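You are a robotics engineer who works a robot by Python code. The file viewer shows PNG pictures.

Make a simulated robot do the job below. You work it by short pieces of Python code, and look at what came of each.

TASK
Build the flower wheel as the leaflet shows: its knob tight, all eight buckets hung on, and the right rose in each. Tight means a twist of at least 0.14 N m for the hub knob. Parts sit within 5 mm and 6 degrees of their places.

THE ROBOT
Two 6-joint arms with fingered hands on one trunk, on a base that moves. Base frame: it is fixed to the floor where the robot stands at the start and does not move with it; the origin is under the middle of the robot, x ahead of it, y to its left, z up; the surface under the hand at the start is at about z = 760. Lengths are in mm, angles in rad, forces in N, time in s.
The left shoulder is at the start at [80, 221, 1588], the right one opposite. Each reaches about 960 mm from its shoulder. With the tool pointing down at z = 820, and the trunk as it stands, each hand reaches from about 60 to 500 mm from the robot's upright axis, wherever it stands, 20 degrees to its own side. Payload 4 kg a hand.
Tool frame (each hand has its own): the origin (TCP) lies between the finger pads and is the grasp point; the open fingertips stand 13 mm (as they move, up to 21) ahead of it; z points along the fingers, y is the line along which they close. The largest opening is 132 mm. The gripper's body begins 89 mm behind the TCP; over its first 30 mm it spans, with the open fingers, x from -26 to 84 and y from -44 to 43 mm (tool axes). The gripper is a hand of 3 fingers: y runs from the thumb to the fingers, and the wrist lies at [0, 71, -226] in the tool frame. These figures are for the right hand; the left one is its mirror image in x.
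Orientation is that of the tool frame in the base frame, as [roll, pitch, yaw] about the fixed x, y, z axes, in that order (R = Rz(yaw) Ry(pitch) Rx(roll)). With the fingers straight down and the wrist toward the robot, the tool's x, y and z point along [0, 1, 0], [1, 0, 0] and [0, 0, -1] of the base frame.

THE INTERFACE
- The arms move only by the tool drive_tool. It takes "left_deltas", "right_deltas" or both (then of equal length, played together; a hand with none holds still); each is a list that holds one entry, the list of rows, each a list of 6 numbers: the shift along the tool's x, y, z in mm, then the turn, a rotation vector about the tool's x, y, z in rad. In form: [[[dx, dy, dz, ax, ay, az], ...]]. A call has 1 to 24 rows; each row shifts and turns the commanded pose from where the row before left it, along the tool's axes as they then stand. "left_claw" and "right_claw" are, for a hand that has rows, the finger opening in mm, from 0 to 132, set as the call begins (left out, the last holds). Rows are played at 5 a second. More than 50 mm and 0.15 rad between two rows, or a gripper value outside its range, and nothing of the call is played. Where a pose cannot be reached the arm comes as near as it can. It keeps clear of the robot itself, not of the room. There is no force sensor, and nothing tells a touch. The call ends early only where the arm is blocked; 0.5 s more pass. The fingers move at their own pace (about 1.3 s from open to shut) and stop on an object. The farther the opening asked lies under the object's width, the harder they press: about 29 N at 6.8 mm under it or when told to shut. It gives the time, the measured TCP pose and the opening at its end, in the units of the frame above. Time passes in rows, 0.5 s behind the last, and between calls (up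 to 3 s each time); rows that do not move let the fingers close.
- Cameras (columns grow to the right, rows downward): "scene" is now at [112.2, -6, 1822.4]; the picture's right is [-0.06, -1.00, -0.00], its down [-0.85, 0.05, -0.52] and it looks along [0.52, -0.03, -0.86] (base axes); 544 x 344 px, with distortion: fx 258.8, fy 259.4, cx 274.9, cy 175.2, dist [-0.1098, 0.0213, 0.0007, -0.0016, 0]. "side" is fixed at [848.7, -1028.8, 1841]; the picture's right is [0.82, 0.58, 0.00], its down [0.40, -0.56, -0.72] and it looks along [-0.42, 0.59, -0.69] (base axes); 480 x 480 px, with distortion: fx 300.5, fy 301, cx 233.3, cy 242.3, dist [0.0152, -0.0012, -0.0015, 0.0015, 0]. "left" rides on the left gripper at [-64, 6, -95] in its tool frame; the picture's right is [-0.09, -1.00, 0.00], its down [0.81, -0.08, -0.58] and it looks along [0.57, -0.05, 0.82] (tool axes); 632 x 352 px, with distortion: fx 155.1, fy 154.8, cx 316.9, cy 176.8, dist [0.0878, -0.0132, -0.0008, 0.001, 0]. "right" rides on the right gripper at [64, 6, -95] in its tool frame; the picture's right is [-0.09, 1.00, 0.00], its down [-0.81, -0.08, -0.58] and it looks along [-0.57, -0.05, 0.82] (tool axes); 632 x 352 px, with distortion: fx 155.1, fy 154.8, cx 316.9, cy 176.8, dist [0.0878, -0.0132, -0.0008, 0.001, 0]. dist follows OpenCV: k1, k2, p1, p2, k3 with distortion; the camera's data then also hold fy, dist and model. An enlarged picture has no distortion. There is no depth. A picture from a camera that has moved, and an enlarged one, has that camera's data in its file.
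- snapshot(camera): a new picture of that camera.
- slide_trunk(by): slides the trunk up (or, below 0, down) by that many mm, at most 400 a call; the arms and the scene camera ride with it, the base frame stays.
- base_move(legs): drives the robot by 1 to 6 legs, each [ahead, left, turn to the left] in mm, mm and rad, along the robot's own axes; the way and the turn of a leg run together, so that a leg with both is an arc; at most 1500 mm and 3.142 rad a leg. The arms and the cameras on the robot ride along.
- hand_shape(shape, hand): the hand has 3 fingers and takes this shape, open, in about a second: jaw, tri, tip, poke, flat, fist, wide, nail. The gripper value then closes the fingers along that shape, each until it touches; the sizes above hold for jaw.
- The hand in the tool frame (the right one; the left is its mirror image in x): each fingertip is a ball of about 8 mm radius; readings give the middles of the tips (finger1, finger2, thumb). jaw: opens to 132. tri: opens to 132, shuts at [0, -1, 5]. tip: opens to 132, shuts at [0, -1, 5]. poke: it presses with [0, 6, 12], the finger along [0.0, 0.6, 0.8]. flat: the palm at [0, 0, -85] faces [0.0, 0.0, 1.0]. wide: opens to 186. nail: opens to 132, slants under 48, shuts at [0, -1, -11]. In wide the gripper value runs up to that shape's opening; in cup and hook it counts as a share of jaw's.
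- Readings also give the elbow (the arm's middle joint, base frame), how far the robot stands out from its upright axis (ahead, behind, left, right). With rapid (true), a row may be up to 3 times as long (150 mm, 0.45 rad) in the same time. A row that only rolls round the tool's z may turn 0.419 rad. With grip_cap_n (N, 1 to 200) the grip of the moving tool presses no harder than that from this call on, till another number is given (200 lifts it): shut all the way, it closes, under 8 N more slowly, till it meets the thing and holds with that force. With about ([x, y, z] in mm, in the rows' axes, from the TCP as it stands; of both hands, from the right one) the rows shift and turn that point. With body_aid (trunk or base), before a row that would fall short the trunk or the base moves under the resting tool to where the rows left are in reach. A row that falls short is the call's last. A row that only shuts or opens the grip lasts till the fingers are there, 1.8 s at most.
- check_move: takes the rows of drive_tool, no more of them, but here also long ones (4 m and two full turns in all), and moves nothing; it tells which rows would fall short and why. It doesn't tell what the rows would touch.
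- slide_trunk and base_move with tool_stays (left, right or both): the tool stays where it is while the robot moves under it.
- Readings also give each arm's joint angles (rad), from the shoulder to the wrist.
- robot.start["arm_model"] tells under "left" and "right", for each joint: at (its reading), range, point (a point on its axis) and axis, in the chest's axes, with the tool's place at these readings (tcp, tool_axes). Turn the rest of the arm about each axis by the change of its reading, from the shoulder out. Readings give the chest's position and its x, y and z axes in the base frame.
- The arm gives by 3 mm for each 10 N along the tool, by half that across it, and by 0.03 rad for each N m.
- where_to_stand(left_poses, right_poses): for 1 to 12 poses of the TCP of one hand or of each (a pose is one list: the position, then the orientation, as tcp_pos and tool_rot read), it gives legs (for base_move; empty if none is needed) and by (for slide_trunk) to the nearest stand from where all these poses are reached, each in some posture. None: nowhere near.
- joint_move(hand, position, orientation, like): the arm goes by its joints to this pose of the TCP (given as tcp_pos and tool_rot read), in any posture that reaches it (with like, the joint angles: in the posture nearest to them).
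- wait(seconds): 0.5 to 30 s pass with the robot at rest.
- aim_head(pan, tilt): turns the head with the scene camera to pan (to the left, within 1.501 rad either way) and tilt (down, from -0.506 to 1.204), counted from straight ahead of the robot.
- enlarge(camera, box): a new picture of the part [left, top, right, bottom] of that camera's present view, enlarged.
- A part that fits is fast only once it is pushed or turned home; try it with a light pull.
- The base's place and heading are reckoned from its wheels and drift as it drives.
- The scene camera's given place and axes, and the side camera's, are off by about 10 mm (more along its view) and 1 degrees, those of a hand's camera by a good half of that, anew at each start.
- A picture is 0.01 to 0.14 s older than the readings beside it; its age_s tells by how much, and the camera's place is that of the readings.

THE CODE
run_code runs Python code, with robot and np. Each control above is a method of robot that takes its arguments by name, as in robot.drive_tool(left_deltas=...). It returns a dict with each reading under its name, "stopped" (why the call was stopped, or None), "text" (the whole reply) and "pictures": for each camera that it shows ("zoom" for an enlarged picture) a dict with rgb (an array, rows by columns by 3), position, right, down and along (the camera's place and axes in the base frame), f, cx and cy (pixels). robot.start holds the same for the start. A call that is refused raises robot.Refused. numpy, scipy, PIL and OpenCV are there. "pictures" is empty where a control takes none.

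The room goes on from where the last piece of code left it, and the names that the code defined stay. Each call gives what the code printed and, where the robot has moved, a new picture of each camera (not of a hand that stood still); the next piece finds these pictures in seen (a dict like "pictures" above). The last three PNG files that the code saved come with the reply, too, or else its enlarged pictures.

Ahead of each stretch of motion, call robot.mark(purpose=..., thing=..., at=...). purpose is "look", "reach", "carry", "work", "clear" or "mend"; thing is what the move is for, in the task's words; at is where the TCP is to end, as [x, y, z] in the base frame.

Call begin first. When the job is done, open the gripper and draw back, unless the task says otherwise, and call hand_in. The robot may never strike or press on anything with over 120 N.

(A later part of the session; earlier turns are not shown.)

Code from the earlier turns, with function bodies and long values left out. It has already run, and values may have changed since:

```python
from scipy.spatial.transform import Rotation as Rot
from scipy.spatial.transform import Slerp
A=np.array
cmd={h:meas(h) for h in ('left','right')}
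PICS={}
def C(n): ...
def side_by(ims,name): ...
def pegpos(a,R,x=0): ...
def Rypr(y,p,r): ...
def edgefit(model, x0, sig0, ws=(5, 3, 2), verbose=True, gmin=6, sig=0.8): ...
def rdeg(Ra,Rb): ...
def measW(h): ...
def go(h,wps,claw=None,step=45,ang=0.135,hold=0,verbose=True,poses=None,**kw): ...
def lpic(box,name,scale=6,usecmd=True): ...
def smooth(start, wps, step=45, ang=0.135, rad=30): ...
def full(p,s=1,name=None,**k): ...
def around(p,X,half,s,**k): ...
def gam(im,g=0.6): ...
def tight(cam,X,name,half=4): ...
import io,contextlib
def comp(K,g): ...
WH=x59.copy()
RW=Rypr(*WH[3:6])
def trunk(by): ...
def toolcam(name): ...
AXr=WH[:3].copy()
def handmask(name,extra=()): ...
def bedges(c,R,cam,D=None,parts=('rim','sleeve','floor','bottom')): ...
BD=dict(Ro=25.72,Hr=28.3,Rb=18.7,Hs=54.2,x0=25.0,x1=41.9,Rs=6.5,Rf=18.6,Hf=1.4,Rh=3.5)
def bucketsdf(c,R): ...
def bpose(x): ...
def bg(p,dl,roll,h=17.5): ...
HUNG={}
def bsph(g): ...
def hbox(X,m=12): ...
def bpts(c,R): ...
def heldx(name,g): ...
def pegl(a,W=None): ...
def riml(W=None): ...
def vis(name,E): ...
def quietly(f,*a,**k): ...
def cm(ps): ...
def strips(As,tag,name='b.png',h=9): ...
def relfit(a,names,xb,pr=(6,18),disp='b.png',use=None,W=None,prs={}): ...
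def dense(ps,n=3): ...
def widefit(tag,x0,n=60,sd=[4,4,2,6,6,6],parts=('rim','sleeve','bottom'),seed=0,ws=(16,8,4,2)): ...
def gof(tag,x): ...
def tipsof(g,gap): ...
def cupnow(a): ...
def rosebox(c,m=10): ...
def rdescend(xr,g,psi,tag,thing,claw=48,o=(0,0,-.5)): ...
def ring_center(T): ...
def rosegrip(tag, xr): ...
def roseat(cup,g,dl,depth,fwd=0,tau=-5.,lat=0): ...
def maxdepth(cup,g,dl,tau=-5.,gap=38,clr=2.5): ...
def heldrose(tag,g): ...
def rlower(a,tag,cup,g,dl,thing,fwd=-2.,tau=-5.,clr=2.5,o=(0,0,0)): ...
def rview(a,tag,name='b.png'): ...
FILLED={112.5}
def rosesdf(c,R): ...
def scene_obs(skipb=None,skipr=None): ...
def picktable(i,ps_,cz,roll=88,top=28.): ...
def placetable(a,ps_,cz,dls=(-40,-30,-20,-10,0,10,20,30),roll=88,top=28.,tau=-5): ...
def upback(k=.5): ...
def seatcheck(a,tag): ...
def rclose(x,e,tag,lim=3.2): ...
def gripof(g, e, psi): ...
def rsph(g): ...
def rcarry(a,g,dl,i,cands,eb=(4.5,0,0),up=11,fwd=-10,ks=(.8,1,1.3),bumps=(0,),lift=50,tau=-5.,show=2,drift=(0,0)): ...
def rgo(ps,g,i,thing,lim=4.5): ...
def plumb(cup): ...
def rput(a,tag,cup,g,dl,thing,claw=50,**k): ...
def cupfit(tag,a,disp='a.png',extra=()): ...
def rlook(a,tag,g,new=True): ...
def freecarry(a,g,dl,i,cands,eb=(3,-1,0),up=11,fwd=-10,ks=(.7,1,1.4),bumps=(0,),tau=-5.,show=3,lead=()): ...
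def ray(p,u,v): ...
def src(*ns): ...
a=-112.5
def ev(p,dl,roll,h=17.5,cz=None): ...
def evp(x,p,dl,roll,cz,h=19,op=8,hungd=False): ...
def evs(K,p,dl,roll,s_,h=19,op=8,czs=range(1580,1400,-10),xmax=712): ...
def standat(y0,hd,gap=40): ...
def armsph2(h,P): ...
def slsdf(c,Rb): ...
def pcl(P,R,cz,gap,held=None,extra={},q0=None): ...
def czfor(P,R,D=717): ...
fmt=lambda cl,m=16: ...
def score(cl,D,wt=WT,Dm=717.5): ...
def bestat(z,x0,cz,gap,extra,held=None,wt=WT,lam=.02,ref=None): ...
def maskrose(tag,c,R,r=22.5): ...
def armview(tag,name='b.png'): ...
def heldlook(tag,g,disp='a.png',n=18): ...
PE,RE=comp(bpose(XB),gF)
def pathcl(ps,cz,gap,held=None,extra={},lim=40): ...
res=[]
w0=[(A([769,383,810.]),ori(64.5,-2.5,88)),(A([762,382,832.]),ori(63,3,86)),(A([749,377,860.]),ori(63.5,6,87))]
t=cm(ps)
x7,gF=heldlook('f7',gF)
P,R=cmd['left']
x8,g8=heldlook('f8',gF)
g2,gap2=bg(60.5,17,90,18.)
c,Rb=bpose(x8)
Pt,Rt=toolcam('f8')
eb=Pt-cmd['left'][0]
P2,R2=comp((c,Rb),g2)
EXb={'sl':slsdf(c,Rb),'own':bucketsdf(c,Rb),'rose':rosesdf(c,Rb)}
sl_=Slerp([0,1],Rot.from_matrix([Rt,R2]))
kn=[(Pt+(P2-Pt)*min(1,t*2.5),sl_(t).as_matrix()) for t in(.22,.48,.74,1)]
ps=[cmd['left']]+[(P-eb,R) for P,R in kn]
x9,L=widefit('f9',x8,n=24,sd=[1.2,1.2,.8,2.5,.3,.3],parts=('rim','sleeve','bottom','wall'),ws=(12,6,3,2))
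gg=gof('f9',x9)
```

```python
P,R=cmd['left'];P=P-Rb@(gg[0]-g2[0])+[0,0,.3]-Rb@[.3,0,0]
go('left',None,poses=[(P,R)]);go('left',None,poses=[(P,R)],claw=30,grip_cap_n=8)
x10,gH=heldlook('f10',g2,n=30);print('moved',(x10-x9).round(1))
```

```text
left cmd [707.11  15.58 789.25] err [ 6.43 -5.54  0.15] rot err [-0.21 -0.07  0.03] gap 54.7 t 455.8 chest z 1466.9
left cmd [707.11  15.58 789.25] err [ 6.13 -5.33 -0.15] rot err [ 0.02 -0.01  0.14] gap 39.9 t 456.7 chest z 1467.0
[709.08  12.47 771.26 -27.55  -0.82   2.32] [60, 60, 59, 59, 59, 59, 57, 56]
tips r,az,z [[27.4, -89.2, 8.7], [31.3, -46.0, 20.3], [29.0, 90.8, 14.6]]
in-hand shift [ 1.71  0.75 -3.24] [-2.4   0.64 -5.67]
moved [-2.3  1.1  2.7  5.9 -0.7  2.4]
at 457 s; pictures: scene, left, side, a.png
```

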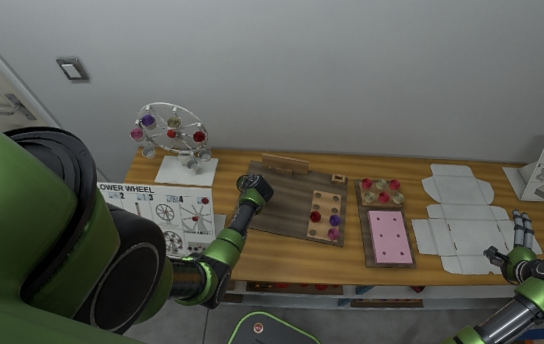

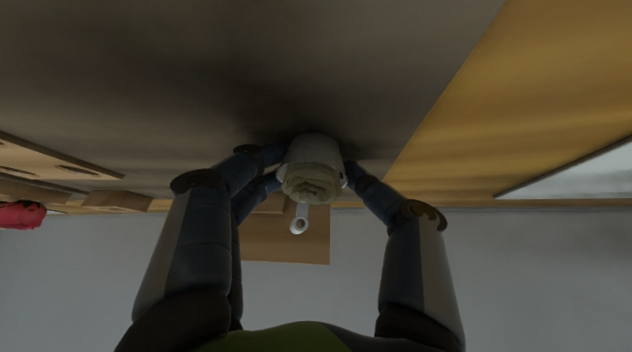

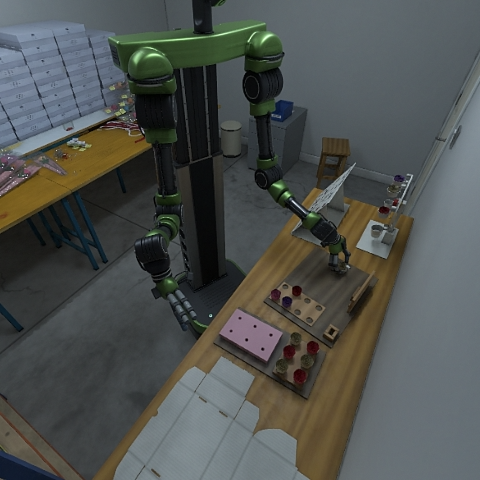

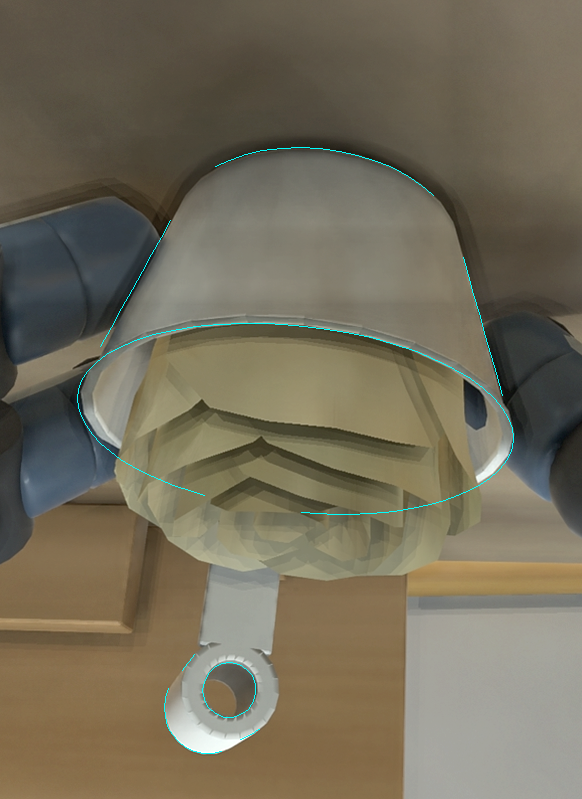

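```python
def bedges2(c,R,cam):
    E=bedges(c,R,cam,parts=('rim','sleeve','bottom','wall'));cx=lambda r,x:c+A([[x,r*np.cos(t),BD['Hs']+r*np.sin(t)] for t in np.radians(np.linspace(-60,240,24))])@R.T
    o=R.T@(cam-c);az=np.degrees(np.arctan2(o[1],o[0]))
    return E+[cx(6.5,25.),c+A([[24.6*np.cos(t),24.6*np.sin(t),28.3] for t in np.radians(np.linspace(az-70,az+70,24))])@R.T]
def fit2(tag,x0,n=30,sd=[1,1,1,2.5,2,2],disp='a.png',ws=(10,5,3,2)):
    rs=np.random.RandomState(1);res=[];xb=A(x0[:6],float);cam=C(tag)['position']
    for it in range(3):
        for k in range(n//3):
            x1=xb+rs.randn(6)*A(sd)/(1+it*1.2);c0,R0=bpose(x1);E=[(e-c0)@R0 for e in bedges2(c0,R0,cam)];m=lambda x:[(tag,A(x[:3])+e@Rypr(*x[3:6]).T) for e in E]
            x,t=quietly(edgefit,m,list(x1),[3,3,3,4,4,4],ws=ws,gmin=3,sig=.8);res.append((int(t.split('inl')[1].split()[0]),x,m(x)))
        res.sort(key=lambda t:-t[0]);xb=res[0][1]
    print(xb.round(2),[r_[0] for r_ in res[:8]]);gam(full(PICS[tag],1.3,gain=1.5,lines=[e for _,e in res[0][2]]),.8).save(disp);return xb
x9b=fit2('f9',x9,n=12,disp='b.png');x10=fit2('f10',x9+[-1,.5,1.5,2,0,1],n=45);gH=gof('f10',x10);print((gH[0]-g2[0]).round(1),rdeg(gH[1],g2[1]))
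```

```text
[711.33  11.36 768.58 -33.44  -0.07  -0.09] [117, 116, 115, 115, 112, 111, 110, 86]
[710.22  12.17 770.52 -27.93  -1.84   2.28] [96, 94, 94, 94, 93, 93, 93, 93]
tips r,az,z [[27.7, -90.8, 9.4], [30.9, -47.0, 20.7], [28.8, 92.9, 15.5]]
[ 0.9  0.5 -2.5] [-2.4   1.67 -5.31]
at 457 s; pictures: b.png, a.png
```

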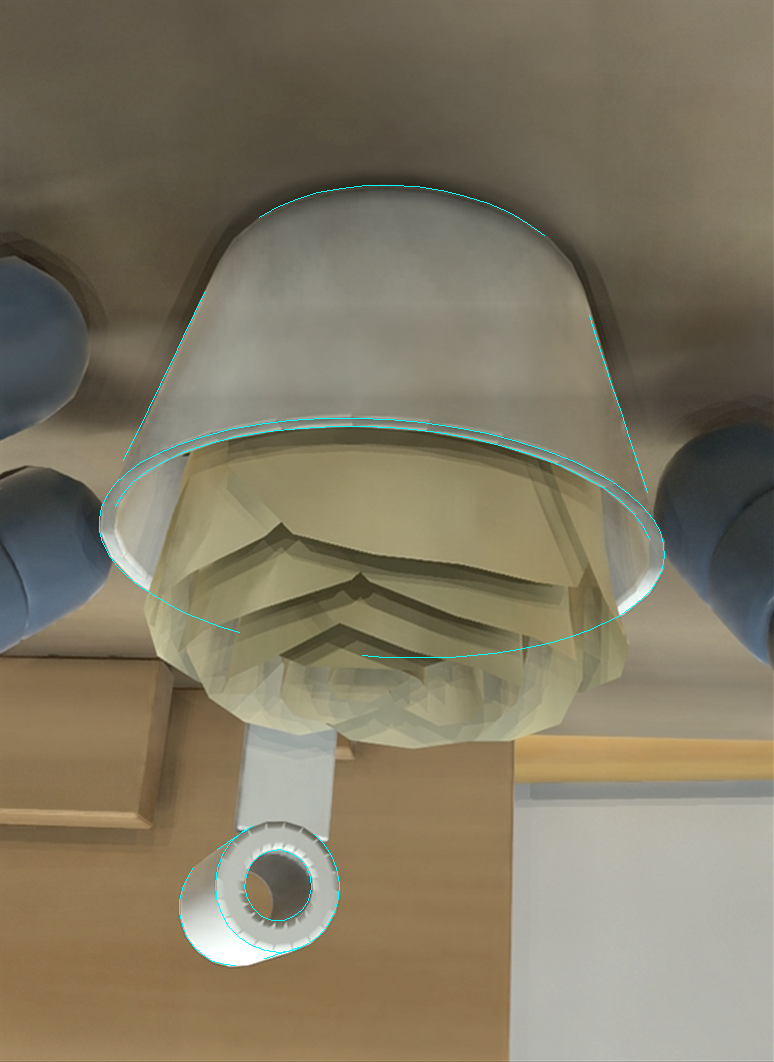

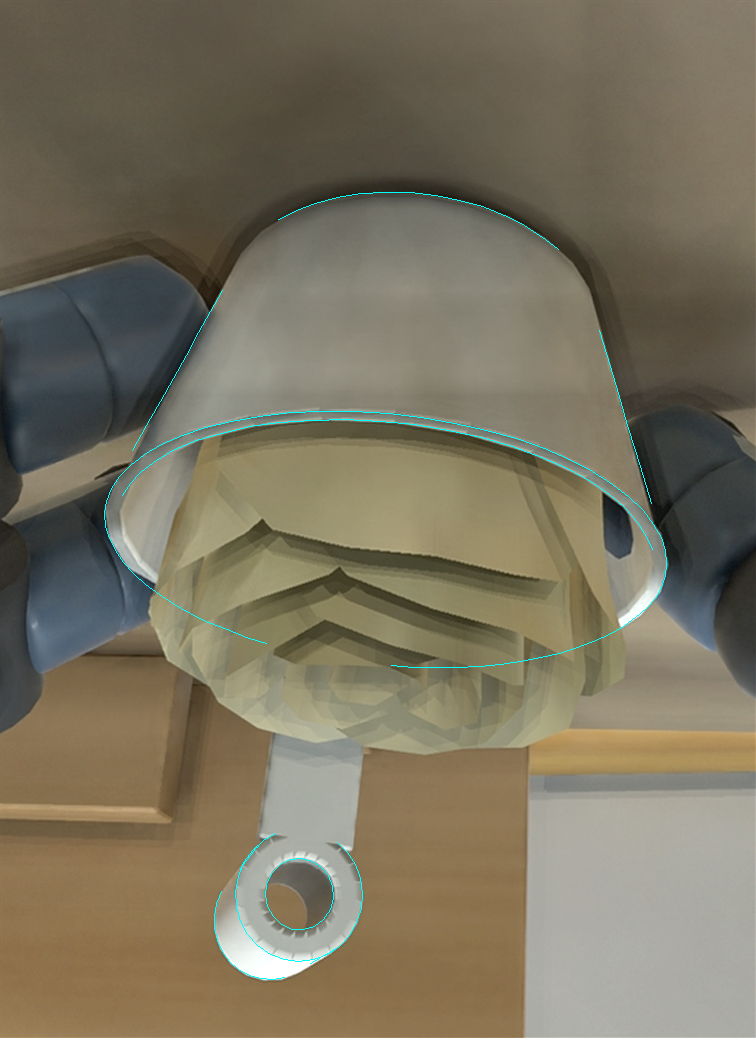

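```python
def hangK(a,back,pitch=0,roll=0,yaw=0):
    R=Rypr(WH[3]+yaw,pitch,roll);return AXr+RW@pegpos(a,130,-3-back)-R@[BD['x1'],0,BD['Hs']],R
for roll in(0,2):
    for back,pt in((26,0),(0,0),(-3,-2)):
        P,R=comp(hangK(a,back,pt,roll),gH);cl,D,e,q=pcl(P,R,1499,54 if back<0 else 41,held=bsph(gH));print(roll,back,round(D),fmt(cl,22))
robot.mark(purpose='mend',thing='bucket',at=[float(v) for v in cmd['left'][0]+[0,0,32]])
trunk(32)
def heldlook2(tag,g,n=12):
    R=cmd['left'][1]@g[1].T;c=measW('left')[0]-R@g[0];lpic(hbox(bpts(c,R),14),tag);handmask(tag);x0=heldx(tag,g);maskrose(tag,*bpose(x0),20)
    x=fit2(tag,x0,n=n,sd=[.5,.5,.5,1,1,1]);g2=gof(tag,x);print('in-hand shift',(g2[0]-g[0]).round(2),rdeg(g2[1],g[1]));return x,g2
x11,gH2=heldlook2('f11',gH)
```

```text
0 26 691 {'leaflet': 20, 'Hwheel': 7}
0 0 709 {'wheel': 17, 'plate': 17, 'h-157.5': 7, 'h67.5': 20, 'Hwheel': -9}
0 -3 710 {'wheel': 13, 'plate': 12, 'post': 20, 'h-67.5': 18, 'h-157.5': 4, 'Hwheel': -9}
2 26 691 {'leaflet': 18, 'Hwheel': 7}
2 0 709 {'wheel': 18, 'plate': 17, 'h-157.5': 6, 'h67.5': 20, 'Hwheel': -9}
2 -3 710 {'wheel': 13, 'plate': 11, 'post': 20, 'h-67.5': 18, 'h-157.5': 4, 'Hwheel': -9}
trunk 1467.0 -> 1497.5 err [ 5.74 -3.83 -0.85] [ 0.07 -0.03  0.12] t 457.6
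[709.64  13.8  801.57 -28.27  -1.72   2.2 ] [96, 94, 94, 93, 93, 92, 91, 91]
tips r,az,z [[27.5, -89.5, 9.6], [30.8, -48.1, 20.8], [29.2, 93.2, 14.5]]
in-hand shift [ 0.16 -0.68  0.11] [ 0.22 -0.05  0.25]
at 458 s; pictures: scene, right, left, side, a.png
```

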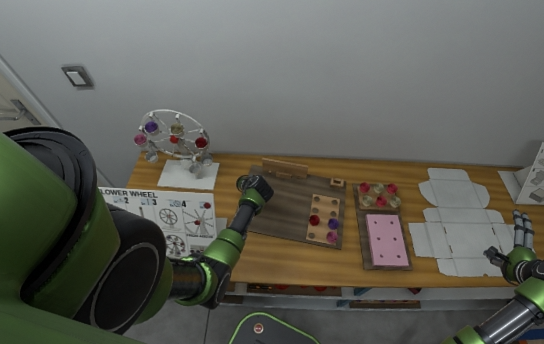

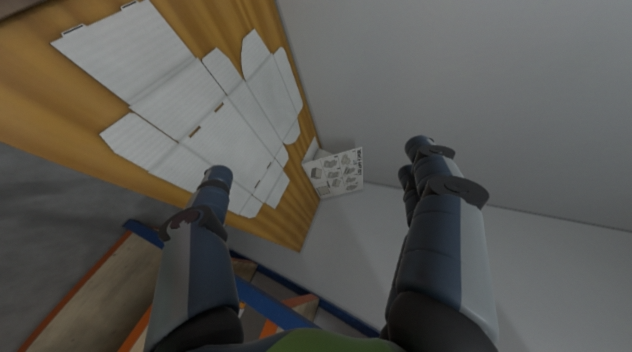

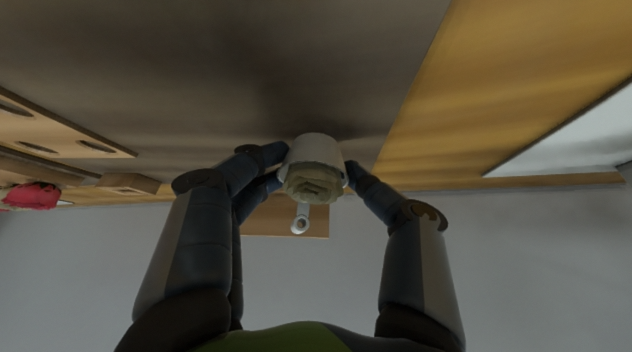

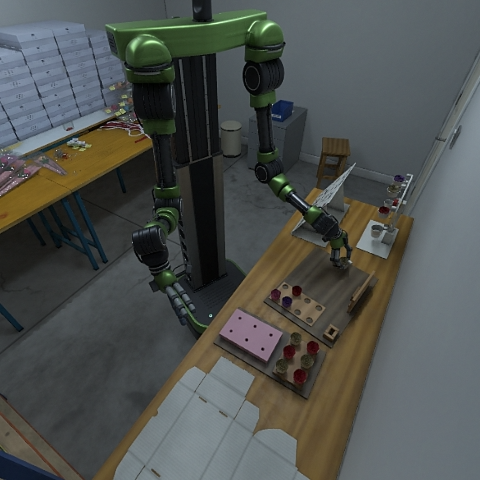

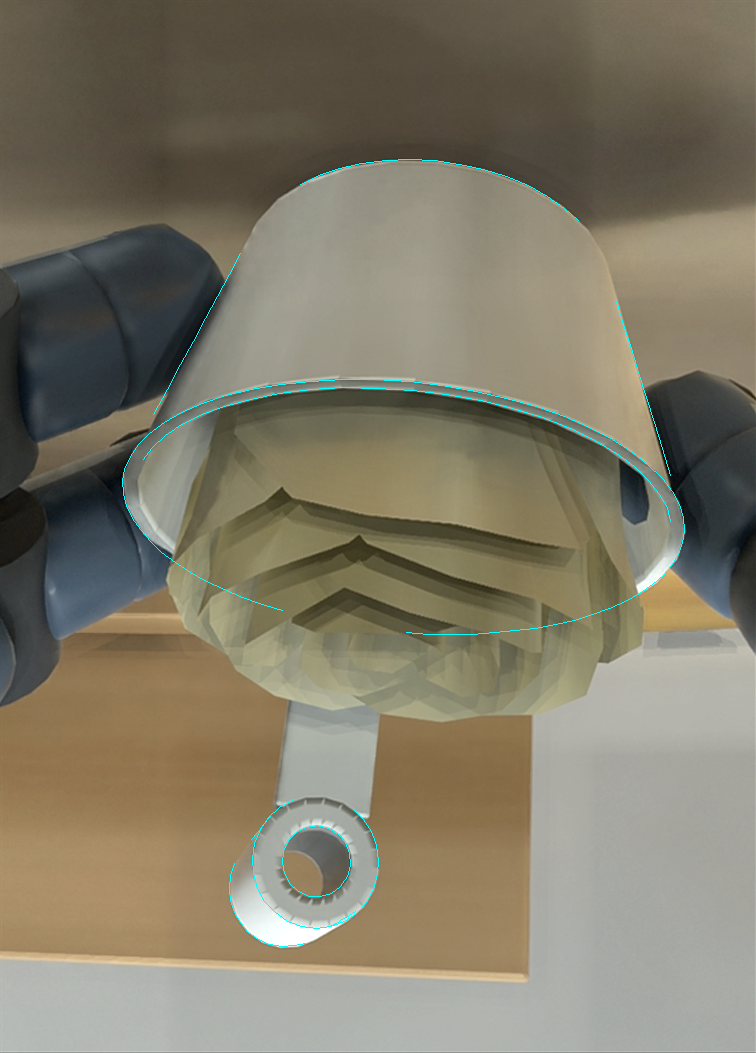

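```python
gH=gH2;HB=bsph(gH);Pt,Rt=toolcam('f11');PH,RH=comp(hangK(a,26,0,0,.5),gH);print(PH);res=[]
S_=Slerp([0,1],Rot.from_matrix([Rt,RH]))
for x2_ in(690,698):
  for z2 in(890,910):
    for x1,y1,z1 in((708,345,885),(715,355,875),(720,365,870)):
      for k in(.55,.8):
        w=[(A([706,75,862.]),S_(.25*k).as_matrix()),(A([x2_,215,z2+0.]),S_(k).as_matrix()),(A([x1,y1,z1+0.]),RH),(PH+[-4,-2,9],RH)]
        ps=smooth((Pt,Rt),w,42,.135,30)+[(PH,RH)];m,D,e,q5=pathcl(dense(ps,2)[:-2],1497.5,41,held=HB)
        res.append((min(v[0]/(1.1 if k_=='leaflet' else .6 if k_=='Hwheel' else 1) for k_,v in m.items()),x2_,z2,x1,k,m,D,e,q5,ps))
res.sort(key=lambda t:-t[0])
for r in res[:4]: print(*r[:-1],len(r[-1]))
```

```text
[738.19 390.61 835.51]
17.727272727272727 690 910 720 0.8 {'leaflet': (19.5, 16), 'leafstand': (20.4, 12), 'wheel': (38.9, 17), 'h-67.5': (30.2, 15), 'h-22.5': (18.3, 10), 'h-157.5': (30.7, 17), 'Hwheel': (12.9, 17), 'Hh-67.5': (31.8, 14), 'Hh-22.5': (22.5, 8)} 681 0.0 [-1.22 -0.87] 11
17.636363636363633 690 910 708 0.8 {'leaflet': (19.4, 18), 'leafstand': (21.7, 14), 'wheel': (38.9, 19), 'h-67.5': (32.1, 18), 'h-22.5': (20.2, 11), 'h-157.5': (30.7, 19), 'Hwheel': (12.9, 19), 'Hh-67.5': (38.5, 16), 'Hh-22.5': (24.4, 9), 'Hh22.5': (39.0, 9)} 681 0.0 [-1.22 -0.87] 12
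17.454545454545453 690 910 715 0.8 {'leaflet': (19.2, 16), 'leafstand': (20.3, 12), 'wheel': (38.9, 17), 'h-67.5': (30.5, 16), 'h-22.5': (19.0, 10), 'h-157.5': (30.7, 17), 'Hwheel': (12.9, 17), 'Hh-67.5': (33.5, 14), 'Hh-22.5': (22.8, 8)} 681 0.0 [-1.22 -0.87] 11
17.2 698 910 708 0.55 {'leaflet': (19.4, 18), 'leafstand': (22.2, 7), 'wheel': (38.9, 19), 'h-67.5': (32.1, 18), 'h-22.5': (17.2, 11), 'h-157.5': (30.7, 19), 'Hwheel': (12.9, 19), 'Hh-67.5': (38.3, 16), 'Hh-22.5': (18.1, 9), 'Hh22.5': (36.3, 9)} 681 0.0 [-1.12 -0.87] 12
at 458 s; pictures: none, as the robot has not moved
```

```python
eb=A([5.,-2.5,-.8]);ps=[(P-eb,R) for P,R in res[1][-1]];t=cm(ps);assert 'every row' in t
robot.mark(purpose='mend',thing='bucket',at=[float(v) for v in ps[-1][0]]);go('left',None,poses=ps)
def look2(a,tag,g):
    X=AXr+RW@pegpos(a,130,-20);R=cmd['left'][1]@g[1].T;c=measW('left')[0]-R@g[0]
    lpic(hbox(np.vstack([bpts(c,R),[AXr+RW@pegpos(a,130,0)]]),14),tag);handmask(tag);tight('side',X,tag+'d');tight('scene',X,tag+'s')
    x0=heldx(tag,g);m0=PICS[tag]['mask'].copy();maskrose(tag,*bpose(x0),20);xb=fit2(tag,x0,n=12,sd=[.5,.5,.5,1,1,1]);PICS[tag]['mask']=m0
    g2=gof(tag,xb);print('in hand shift',(g2[0]-g[0]).round(2),rdeg(g2[1],g[1]))
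    gam(full(PICS[tag],1.1,gain=1.5,lines=vis(tag,bedges2(*bpose(xb),C(tag)['position'])+pegl(a)+riml())),.8).save('a.png');return xb,g2
xb,gH2=look2(a,'h1',gH);d=relfit(a,['h1','h1d'],xb)
```

```text
every row is in reach
left fingertips at the last pose, as now bent (base frame): [[735.0, 365.0, 826.0], [755.0, 370.0, 837.0], [731.0, 421.0, 831.0]]
left cmd [733.19 393.11 836.31] err [ 6.72 -1.8  -1.11] rot err [ 0.04 -0.12 -0.13] gap 37.9 t 460.6 chest z 1497.2
[737.68 390.58 816.42   2.01  -1.44   0.06] [102, 97, 96, 95, 94, 94, 94, 93]
tips r,az,z [[27.9, -91.4, 9.9], [30.6, -49.5, 20.7], [27.6, 94.4, 15.0]]
in hand shift [-0.72 -0.32  0.26] [-0.04  1.29  0.04]
h1 n [0.72 0.7 ] peg 4.95 (dr -0.10 s3) sleeve 0.00 (dr -0.00 s215) -> rel along n -3.60
h1d n [0.56 0.83] peg -0.90 (dr -0.30 s50) sleeve 2.20 (dr 0.10 s2) -> rel along n 4.45
model [-28.52   0.86   1.04] corr [-10.93   7.99] res [-7.3  5.3  8.9 -8.8] => sleeve-peg [-28.52 -10.07   9.03] tilt [ 0.16 -1.42  0.35]
at 461 s; pictures: scene, left, side, a.png, b.png
```

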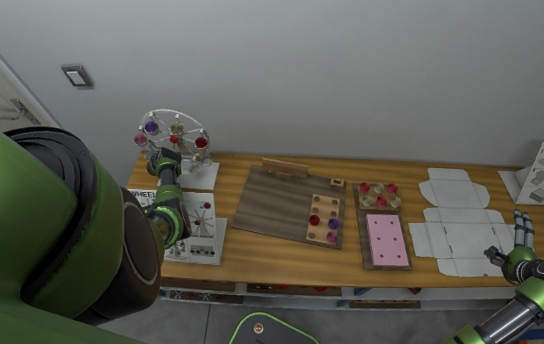

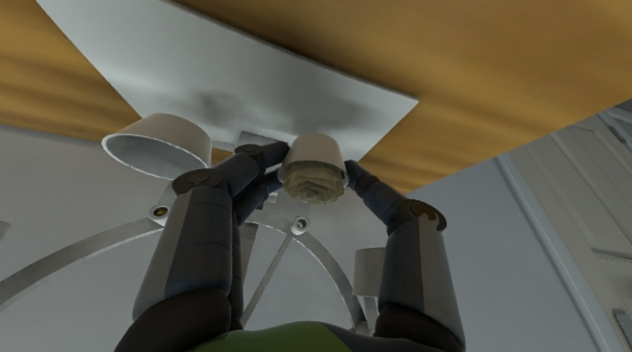

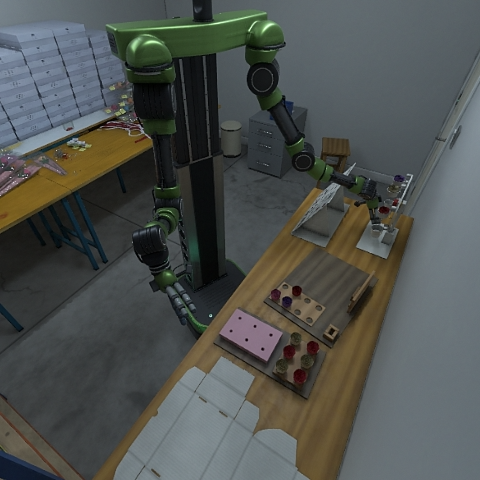

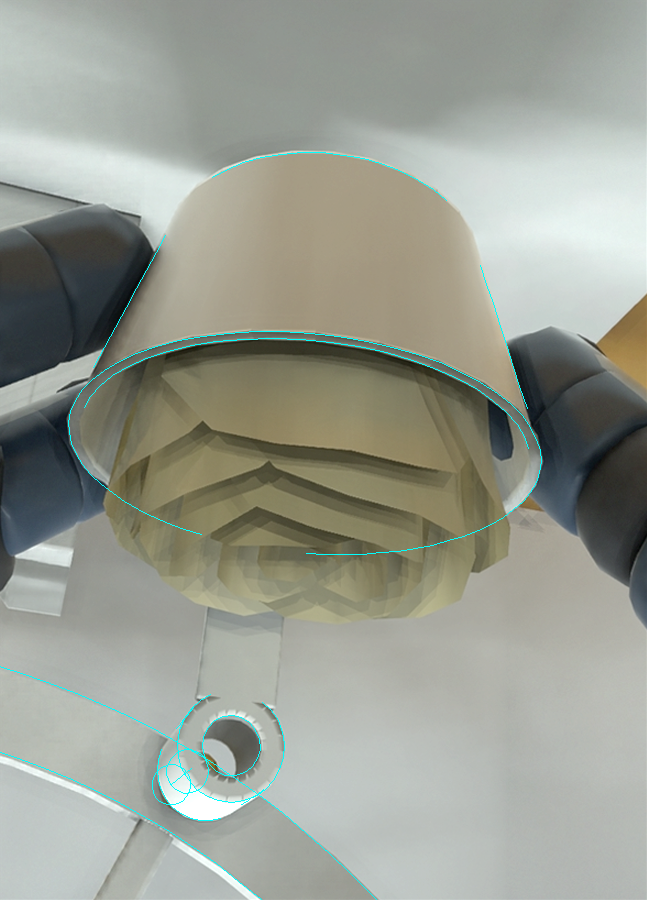

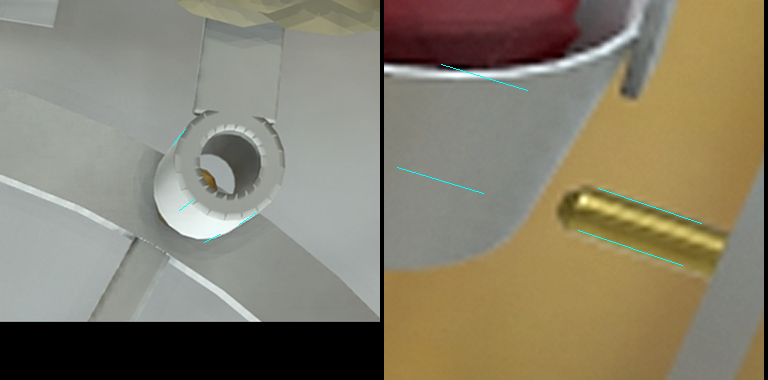

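```python
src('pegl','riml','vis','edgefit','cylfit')
c,Rb=bpose(xb);S=c+Rb@[BD['x1'],0,BD['Hs']]
with contextlib.redirect_stdout(io.StringIO()): side_by([gam(around('h1',S,110,4,gain=1.5),.8),gam(around('h1',S,110,4,gain=1.5,lines=pegl(a)+riml()),.8)],'a.png')
print(C('h1')['position']-S,C('h1')['f'])
```

```text
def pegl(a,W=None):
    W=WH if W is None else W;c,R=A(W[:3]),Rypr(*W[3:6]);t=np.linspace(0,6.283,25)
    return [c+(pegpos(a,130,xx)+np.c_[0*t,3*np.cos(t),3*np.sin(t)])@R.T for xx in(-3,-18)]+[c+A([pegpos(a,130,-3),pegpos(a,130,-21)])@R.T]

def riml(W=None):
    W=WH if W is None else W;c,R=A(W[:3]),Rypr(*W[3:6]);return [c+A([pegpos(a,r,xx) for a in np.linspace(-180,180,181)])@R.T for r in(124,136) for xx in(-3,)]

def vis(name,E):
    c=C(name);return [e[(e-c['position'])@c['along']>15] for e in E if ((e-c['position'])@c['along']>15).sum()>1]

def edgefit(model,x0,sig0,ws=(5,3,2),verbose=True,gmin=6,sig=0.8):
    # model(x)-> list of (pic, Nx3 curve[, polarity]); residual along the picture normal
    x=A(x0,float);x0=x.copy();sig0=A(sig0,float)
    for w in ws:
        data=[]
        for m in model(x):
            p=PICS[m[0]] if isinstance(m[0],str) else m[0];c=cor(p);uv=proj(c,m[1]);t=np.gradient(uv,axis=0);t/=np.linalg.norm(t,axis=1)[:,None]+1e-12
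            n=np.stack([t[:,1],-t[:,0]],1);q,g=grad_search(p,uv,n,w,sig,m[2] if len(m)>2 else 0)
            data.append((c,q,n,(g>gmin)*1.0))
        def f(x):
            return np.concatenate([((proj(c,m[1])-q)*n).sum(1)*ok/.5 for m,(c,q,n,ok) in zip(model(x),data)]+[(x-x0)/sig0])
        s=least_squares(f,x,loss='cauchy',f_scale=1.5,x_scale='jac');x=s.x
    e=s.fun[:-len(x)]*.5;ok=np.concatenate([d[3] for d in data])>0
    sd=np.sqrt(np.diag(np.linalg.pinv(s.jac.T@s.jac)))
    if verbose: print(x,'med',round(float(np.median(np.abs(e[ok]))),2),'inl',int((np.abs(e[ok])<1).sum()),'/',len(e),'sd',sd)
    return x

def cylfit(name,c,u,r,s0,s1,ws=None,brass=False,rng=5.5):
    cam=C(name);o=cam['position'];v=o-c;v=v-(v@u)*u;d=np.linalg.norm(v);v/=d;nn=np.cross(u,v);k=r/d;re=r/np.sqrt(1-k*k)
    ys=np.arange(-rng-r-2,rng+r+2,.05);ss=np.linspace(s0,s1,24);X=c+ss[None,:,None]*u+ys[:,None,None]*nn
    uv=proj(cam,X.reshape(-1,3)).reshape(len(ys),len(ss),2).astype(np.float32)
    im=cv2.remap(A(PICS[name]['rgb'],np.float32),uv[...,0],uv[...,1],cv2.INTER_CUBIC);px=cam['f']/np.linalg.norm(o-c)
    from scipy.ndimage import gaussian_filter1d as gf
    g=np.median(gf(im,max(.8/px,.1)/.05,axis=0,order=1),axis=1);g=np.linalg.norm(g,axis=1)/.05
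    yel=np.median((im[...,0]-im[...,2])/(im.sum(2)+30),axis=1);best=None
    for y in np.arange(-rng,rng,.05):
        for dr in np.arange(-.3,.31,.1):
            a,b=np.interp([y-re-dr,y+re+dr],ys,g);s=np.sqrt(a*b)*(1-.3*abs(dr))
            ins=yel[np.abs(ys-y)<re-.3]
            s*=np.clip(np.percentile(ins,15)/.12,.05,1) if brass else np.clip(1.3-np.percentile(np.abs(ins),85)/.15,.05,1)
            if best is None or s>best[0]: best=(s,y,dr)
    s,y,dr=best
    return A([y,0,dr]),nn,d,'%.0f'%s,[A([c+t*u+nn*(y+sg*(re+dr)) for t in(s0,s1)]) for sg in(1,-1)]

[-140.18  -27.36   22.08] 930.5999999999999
at 461 s; pictures: a.png
```

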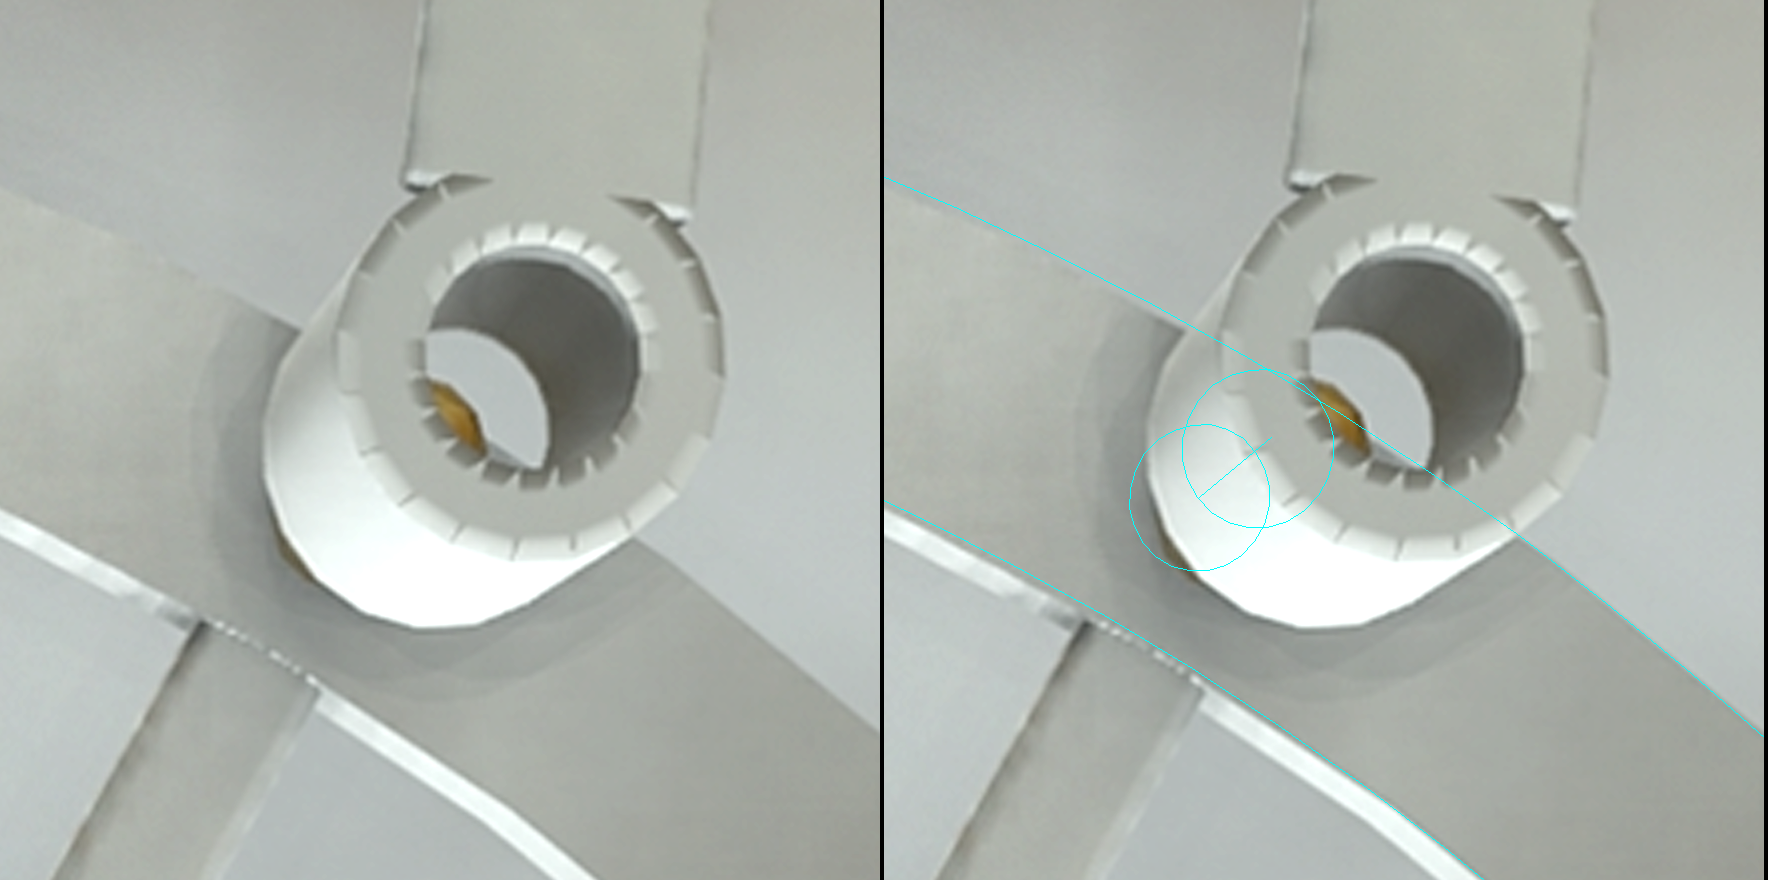

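```python
strips([112.5,67.5,22.5,-22.5,-67.5,157.5],'k1','b.png')
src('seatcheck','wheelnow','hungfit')
ims=[]
for a_ in(112.5,67.5,22.5):
    c_,R_=HUNG[a_];tight('side',c_+[10,0,35],'k1t%g'%a_)
    with contextlib.redirect_stdout(io.StringIO()): ims.append(gam(around('k1t%g'%a_,c_+[10,0,35],150,2,gain=1.3,lines=bedges(c_,R_,C('k1t%g'%a_)['position'],parts=('rim','sleeve','bottom','wall'))),.85))
side_by(ims,'a.png')
```

```text
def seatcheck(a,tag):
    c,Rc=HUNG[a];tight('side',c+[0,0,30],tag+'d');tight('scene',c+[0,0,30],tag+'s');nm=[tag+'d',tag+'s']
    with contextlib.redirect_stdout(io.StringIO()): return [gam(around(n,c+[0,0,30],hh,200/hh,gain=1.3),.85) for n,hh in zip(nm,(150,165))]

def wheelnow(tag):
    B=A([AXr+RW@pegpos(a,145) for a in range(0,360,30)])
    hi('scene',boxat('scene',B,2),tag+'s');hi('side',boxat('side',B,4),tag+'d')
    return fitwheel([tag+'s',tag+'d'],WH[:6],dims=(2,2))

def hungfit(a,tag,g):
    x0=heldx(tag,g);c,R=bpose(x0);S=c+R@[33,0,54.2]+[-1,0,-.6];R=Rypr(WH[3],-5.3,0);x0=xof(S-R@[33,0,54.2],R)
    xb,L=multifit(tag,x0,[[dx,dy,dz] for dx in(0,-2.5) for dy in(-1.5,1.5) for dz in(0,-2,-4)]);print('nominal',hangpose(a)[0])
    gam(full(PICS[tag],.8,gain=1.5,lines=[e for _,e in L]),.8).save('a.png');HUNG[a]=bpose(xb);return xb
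at 461 s; pictures: b.png, a.png
```

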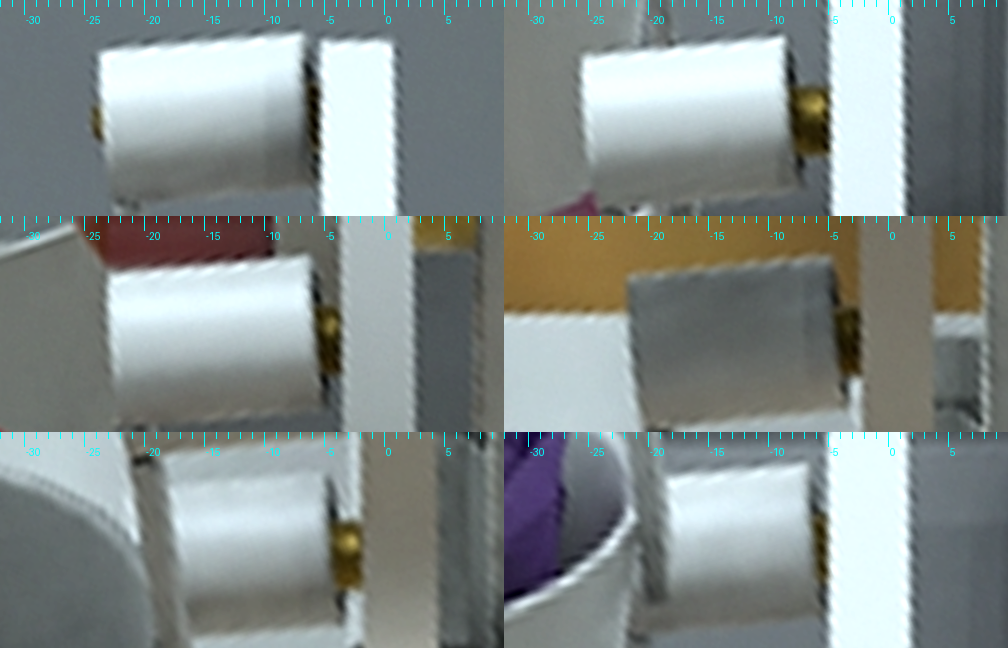

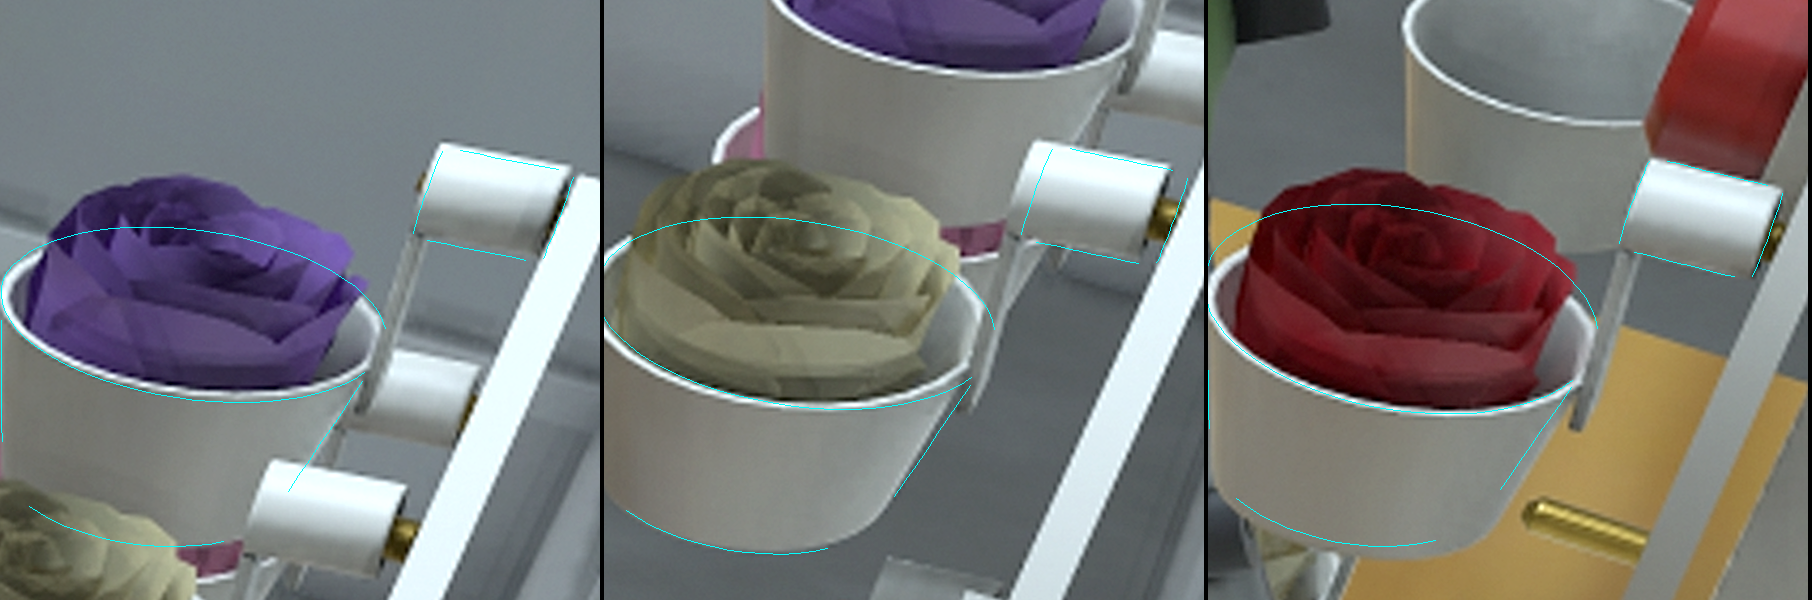

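```python
P,R=cmd['left'];ps=[(P+RW@A([t,.4,-.3]),R) for t in(2,6,10,16,21,24,26,27.5,28.5)]
print(pathcl([(P_+(toolcam('h1')[0]-P),R_) for P_,R_ in ps],1497.2,41,lim=20))
robot.mark(purpose='mend',thing='bucket',at=[float(v) for v in ps[-1][0]]);go('left',None,poses=ps)
xb2,gH3=look2(a,'h2',gH2);c,Rb=bpose(xb2);print('sleeve-peg',RW.T@(c+Rb@[BD['x1'],0,BD['Hs']]-AXr-RW@pegpos(a,130,0)),rdeg(Rb,RW))
strips([a,67.5,22.5,-67.5],'k2','b.png')
```

```text
({'wheel': (13.7, 8), 'plate': (13.5, 8), 'h-157.5': (4.8, 8), 'h67.5': (15.7, 8)}, 710, np.float64(0.0), array([-0.83, -0.78]))
left cmd [761.67 394.34 836.02] err [ 6.14 -3.16 -3.02] rot err [ 0.04 -0.12 -0.13] gap 37.9 t 463.0 chest z 1497.1
[763.39 390.32 816.4    1.59  -1.14  -1.37] [79, 78, 77, 76, 74, 74, 74, 74]
tips r,az,z [[27.0, -86.4, 7.9], [31.6, -45.4, 18.9], [28.9, 93.1, 13.8]]
in hand shift [ 2.09  0.68 -1.27] [ 1.48 -0.33  0.45]
sleeve-peg [-2.53  0.92  0.79] [-1.3  -1.16 -0.09]
at 463 s; pictures: scene, left, side, a.png, b.png
```

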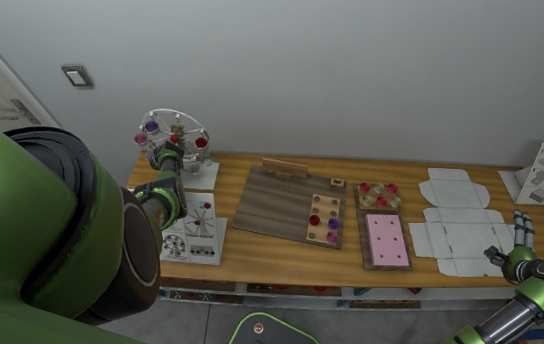

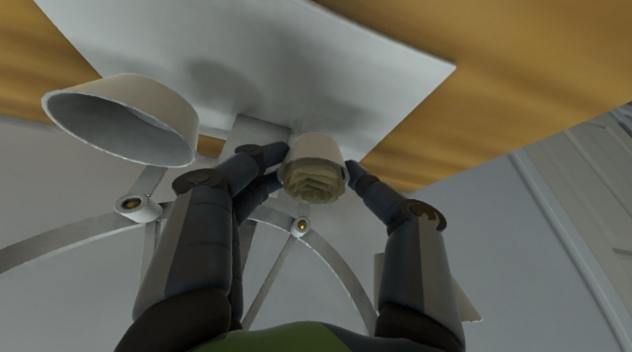

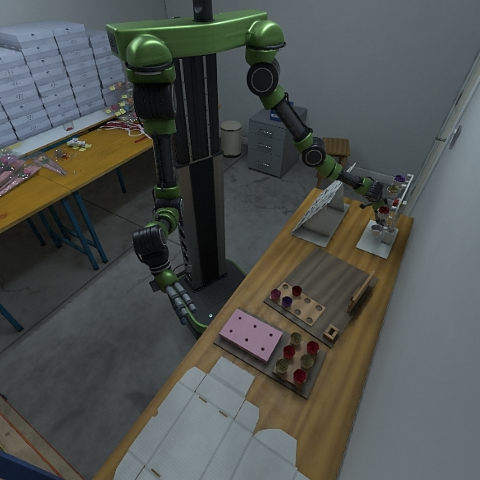

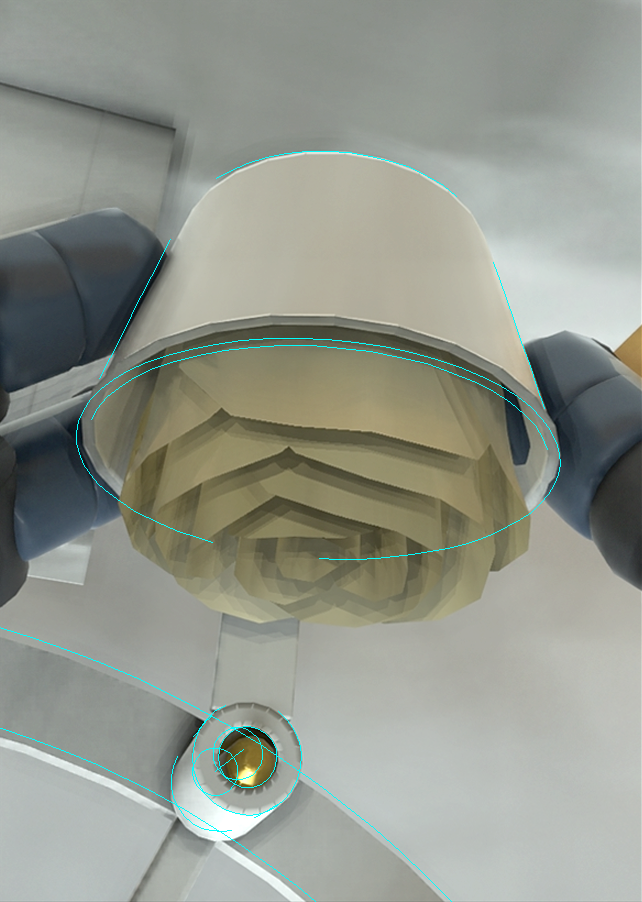

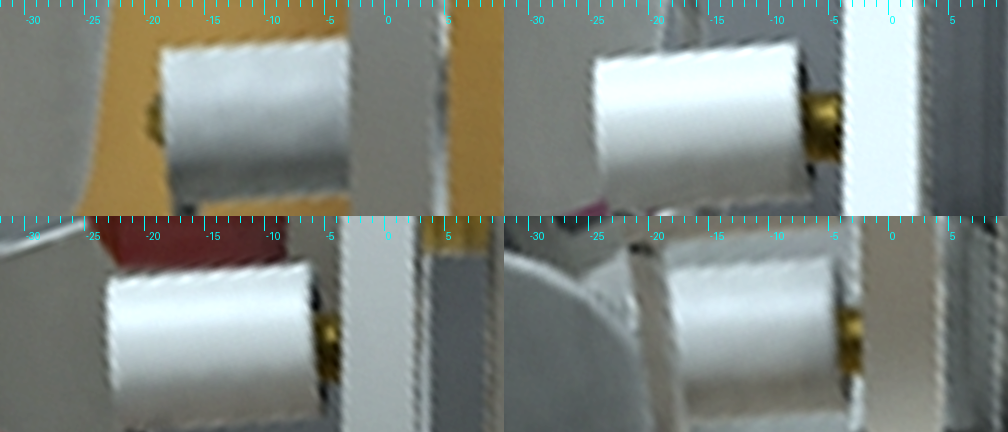

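```python
P,R=cmd['left'];ps=[(P+RW@A([-t,0,0]),R) for t in(.5,1,1.5)]
robot.mark(purpose='clear',thing='bucket',at=[float(v) for v in ps[-1][0]]);go('left',None,poses=ps)
strips([a,67.5,22.5,112.5],'k3','b.png')
```

```text
left cmd [760.17 394.29 836.02] err [ 7.24 -2.22 -2.32] rot err [ 0.09 -0.11 -0.05] gap 37.9 t 464.4 chest z 1497.2
at 464 s; pictures: scene, side, b.png
```

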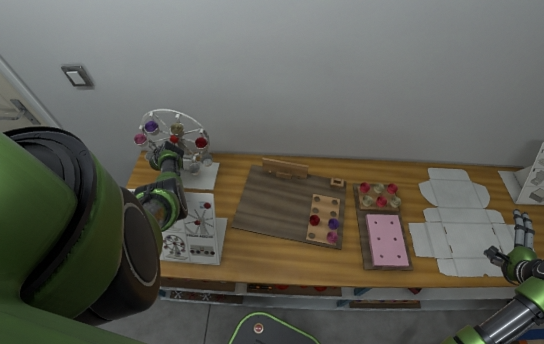

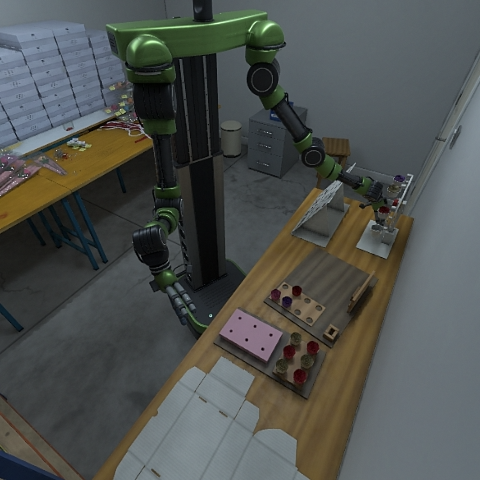

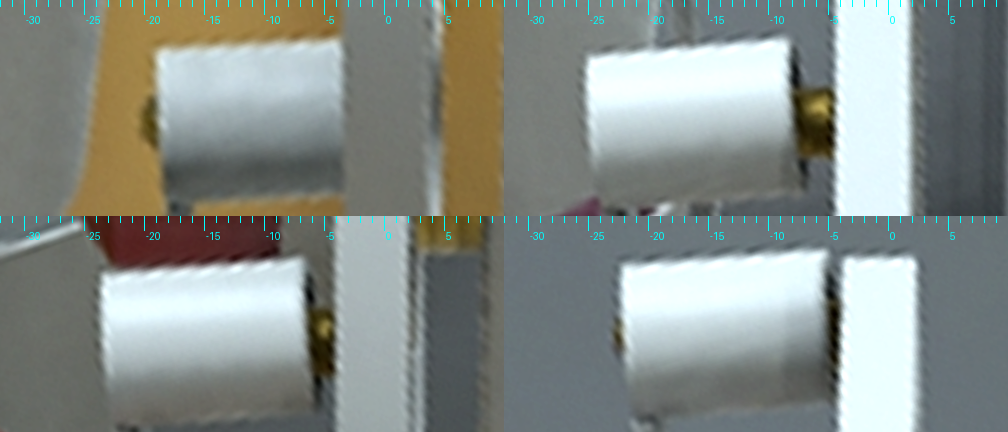

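```python
go('left',None,poses=[cmd['left']],claw=53)
strips([a,67.5,22.5,112.5,-22.5,-67.5],'k4','b.png');HUNG[a]=cupnow(a);FILLED.add(a);rview(a,'h3','a.png')
```

```text
left cmd [760.17 394.29 836.02] err [ 7.24 -2.42 -2.12] rot err [ 0.09 -0.11 -0.11] gap 52.3 t 465.5 chest z 1497.2
at 466 s; pictures: scene, left, side, b.png, a.png
```

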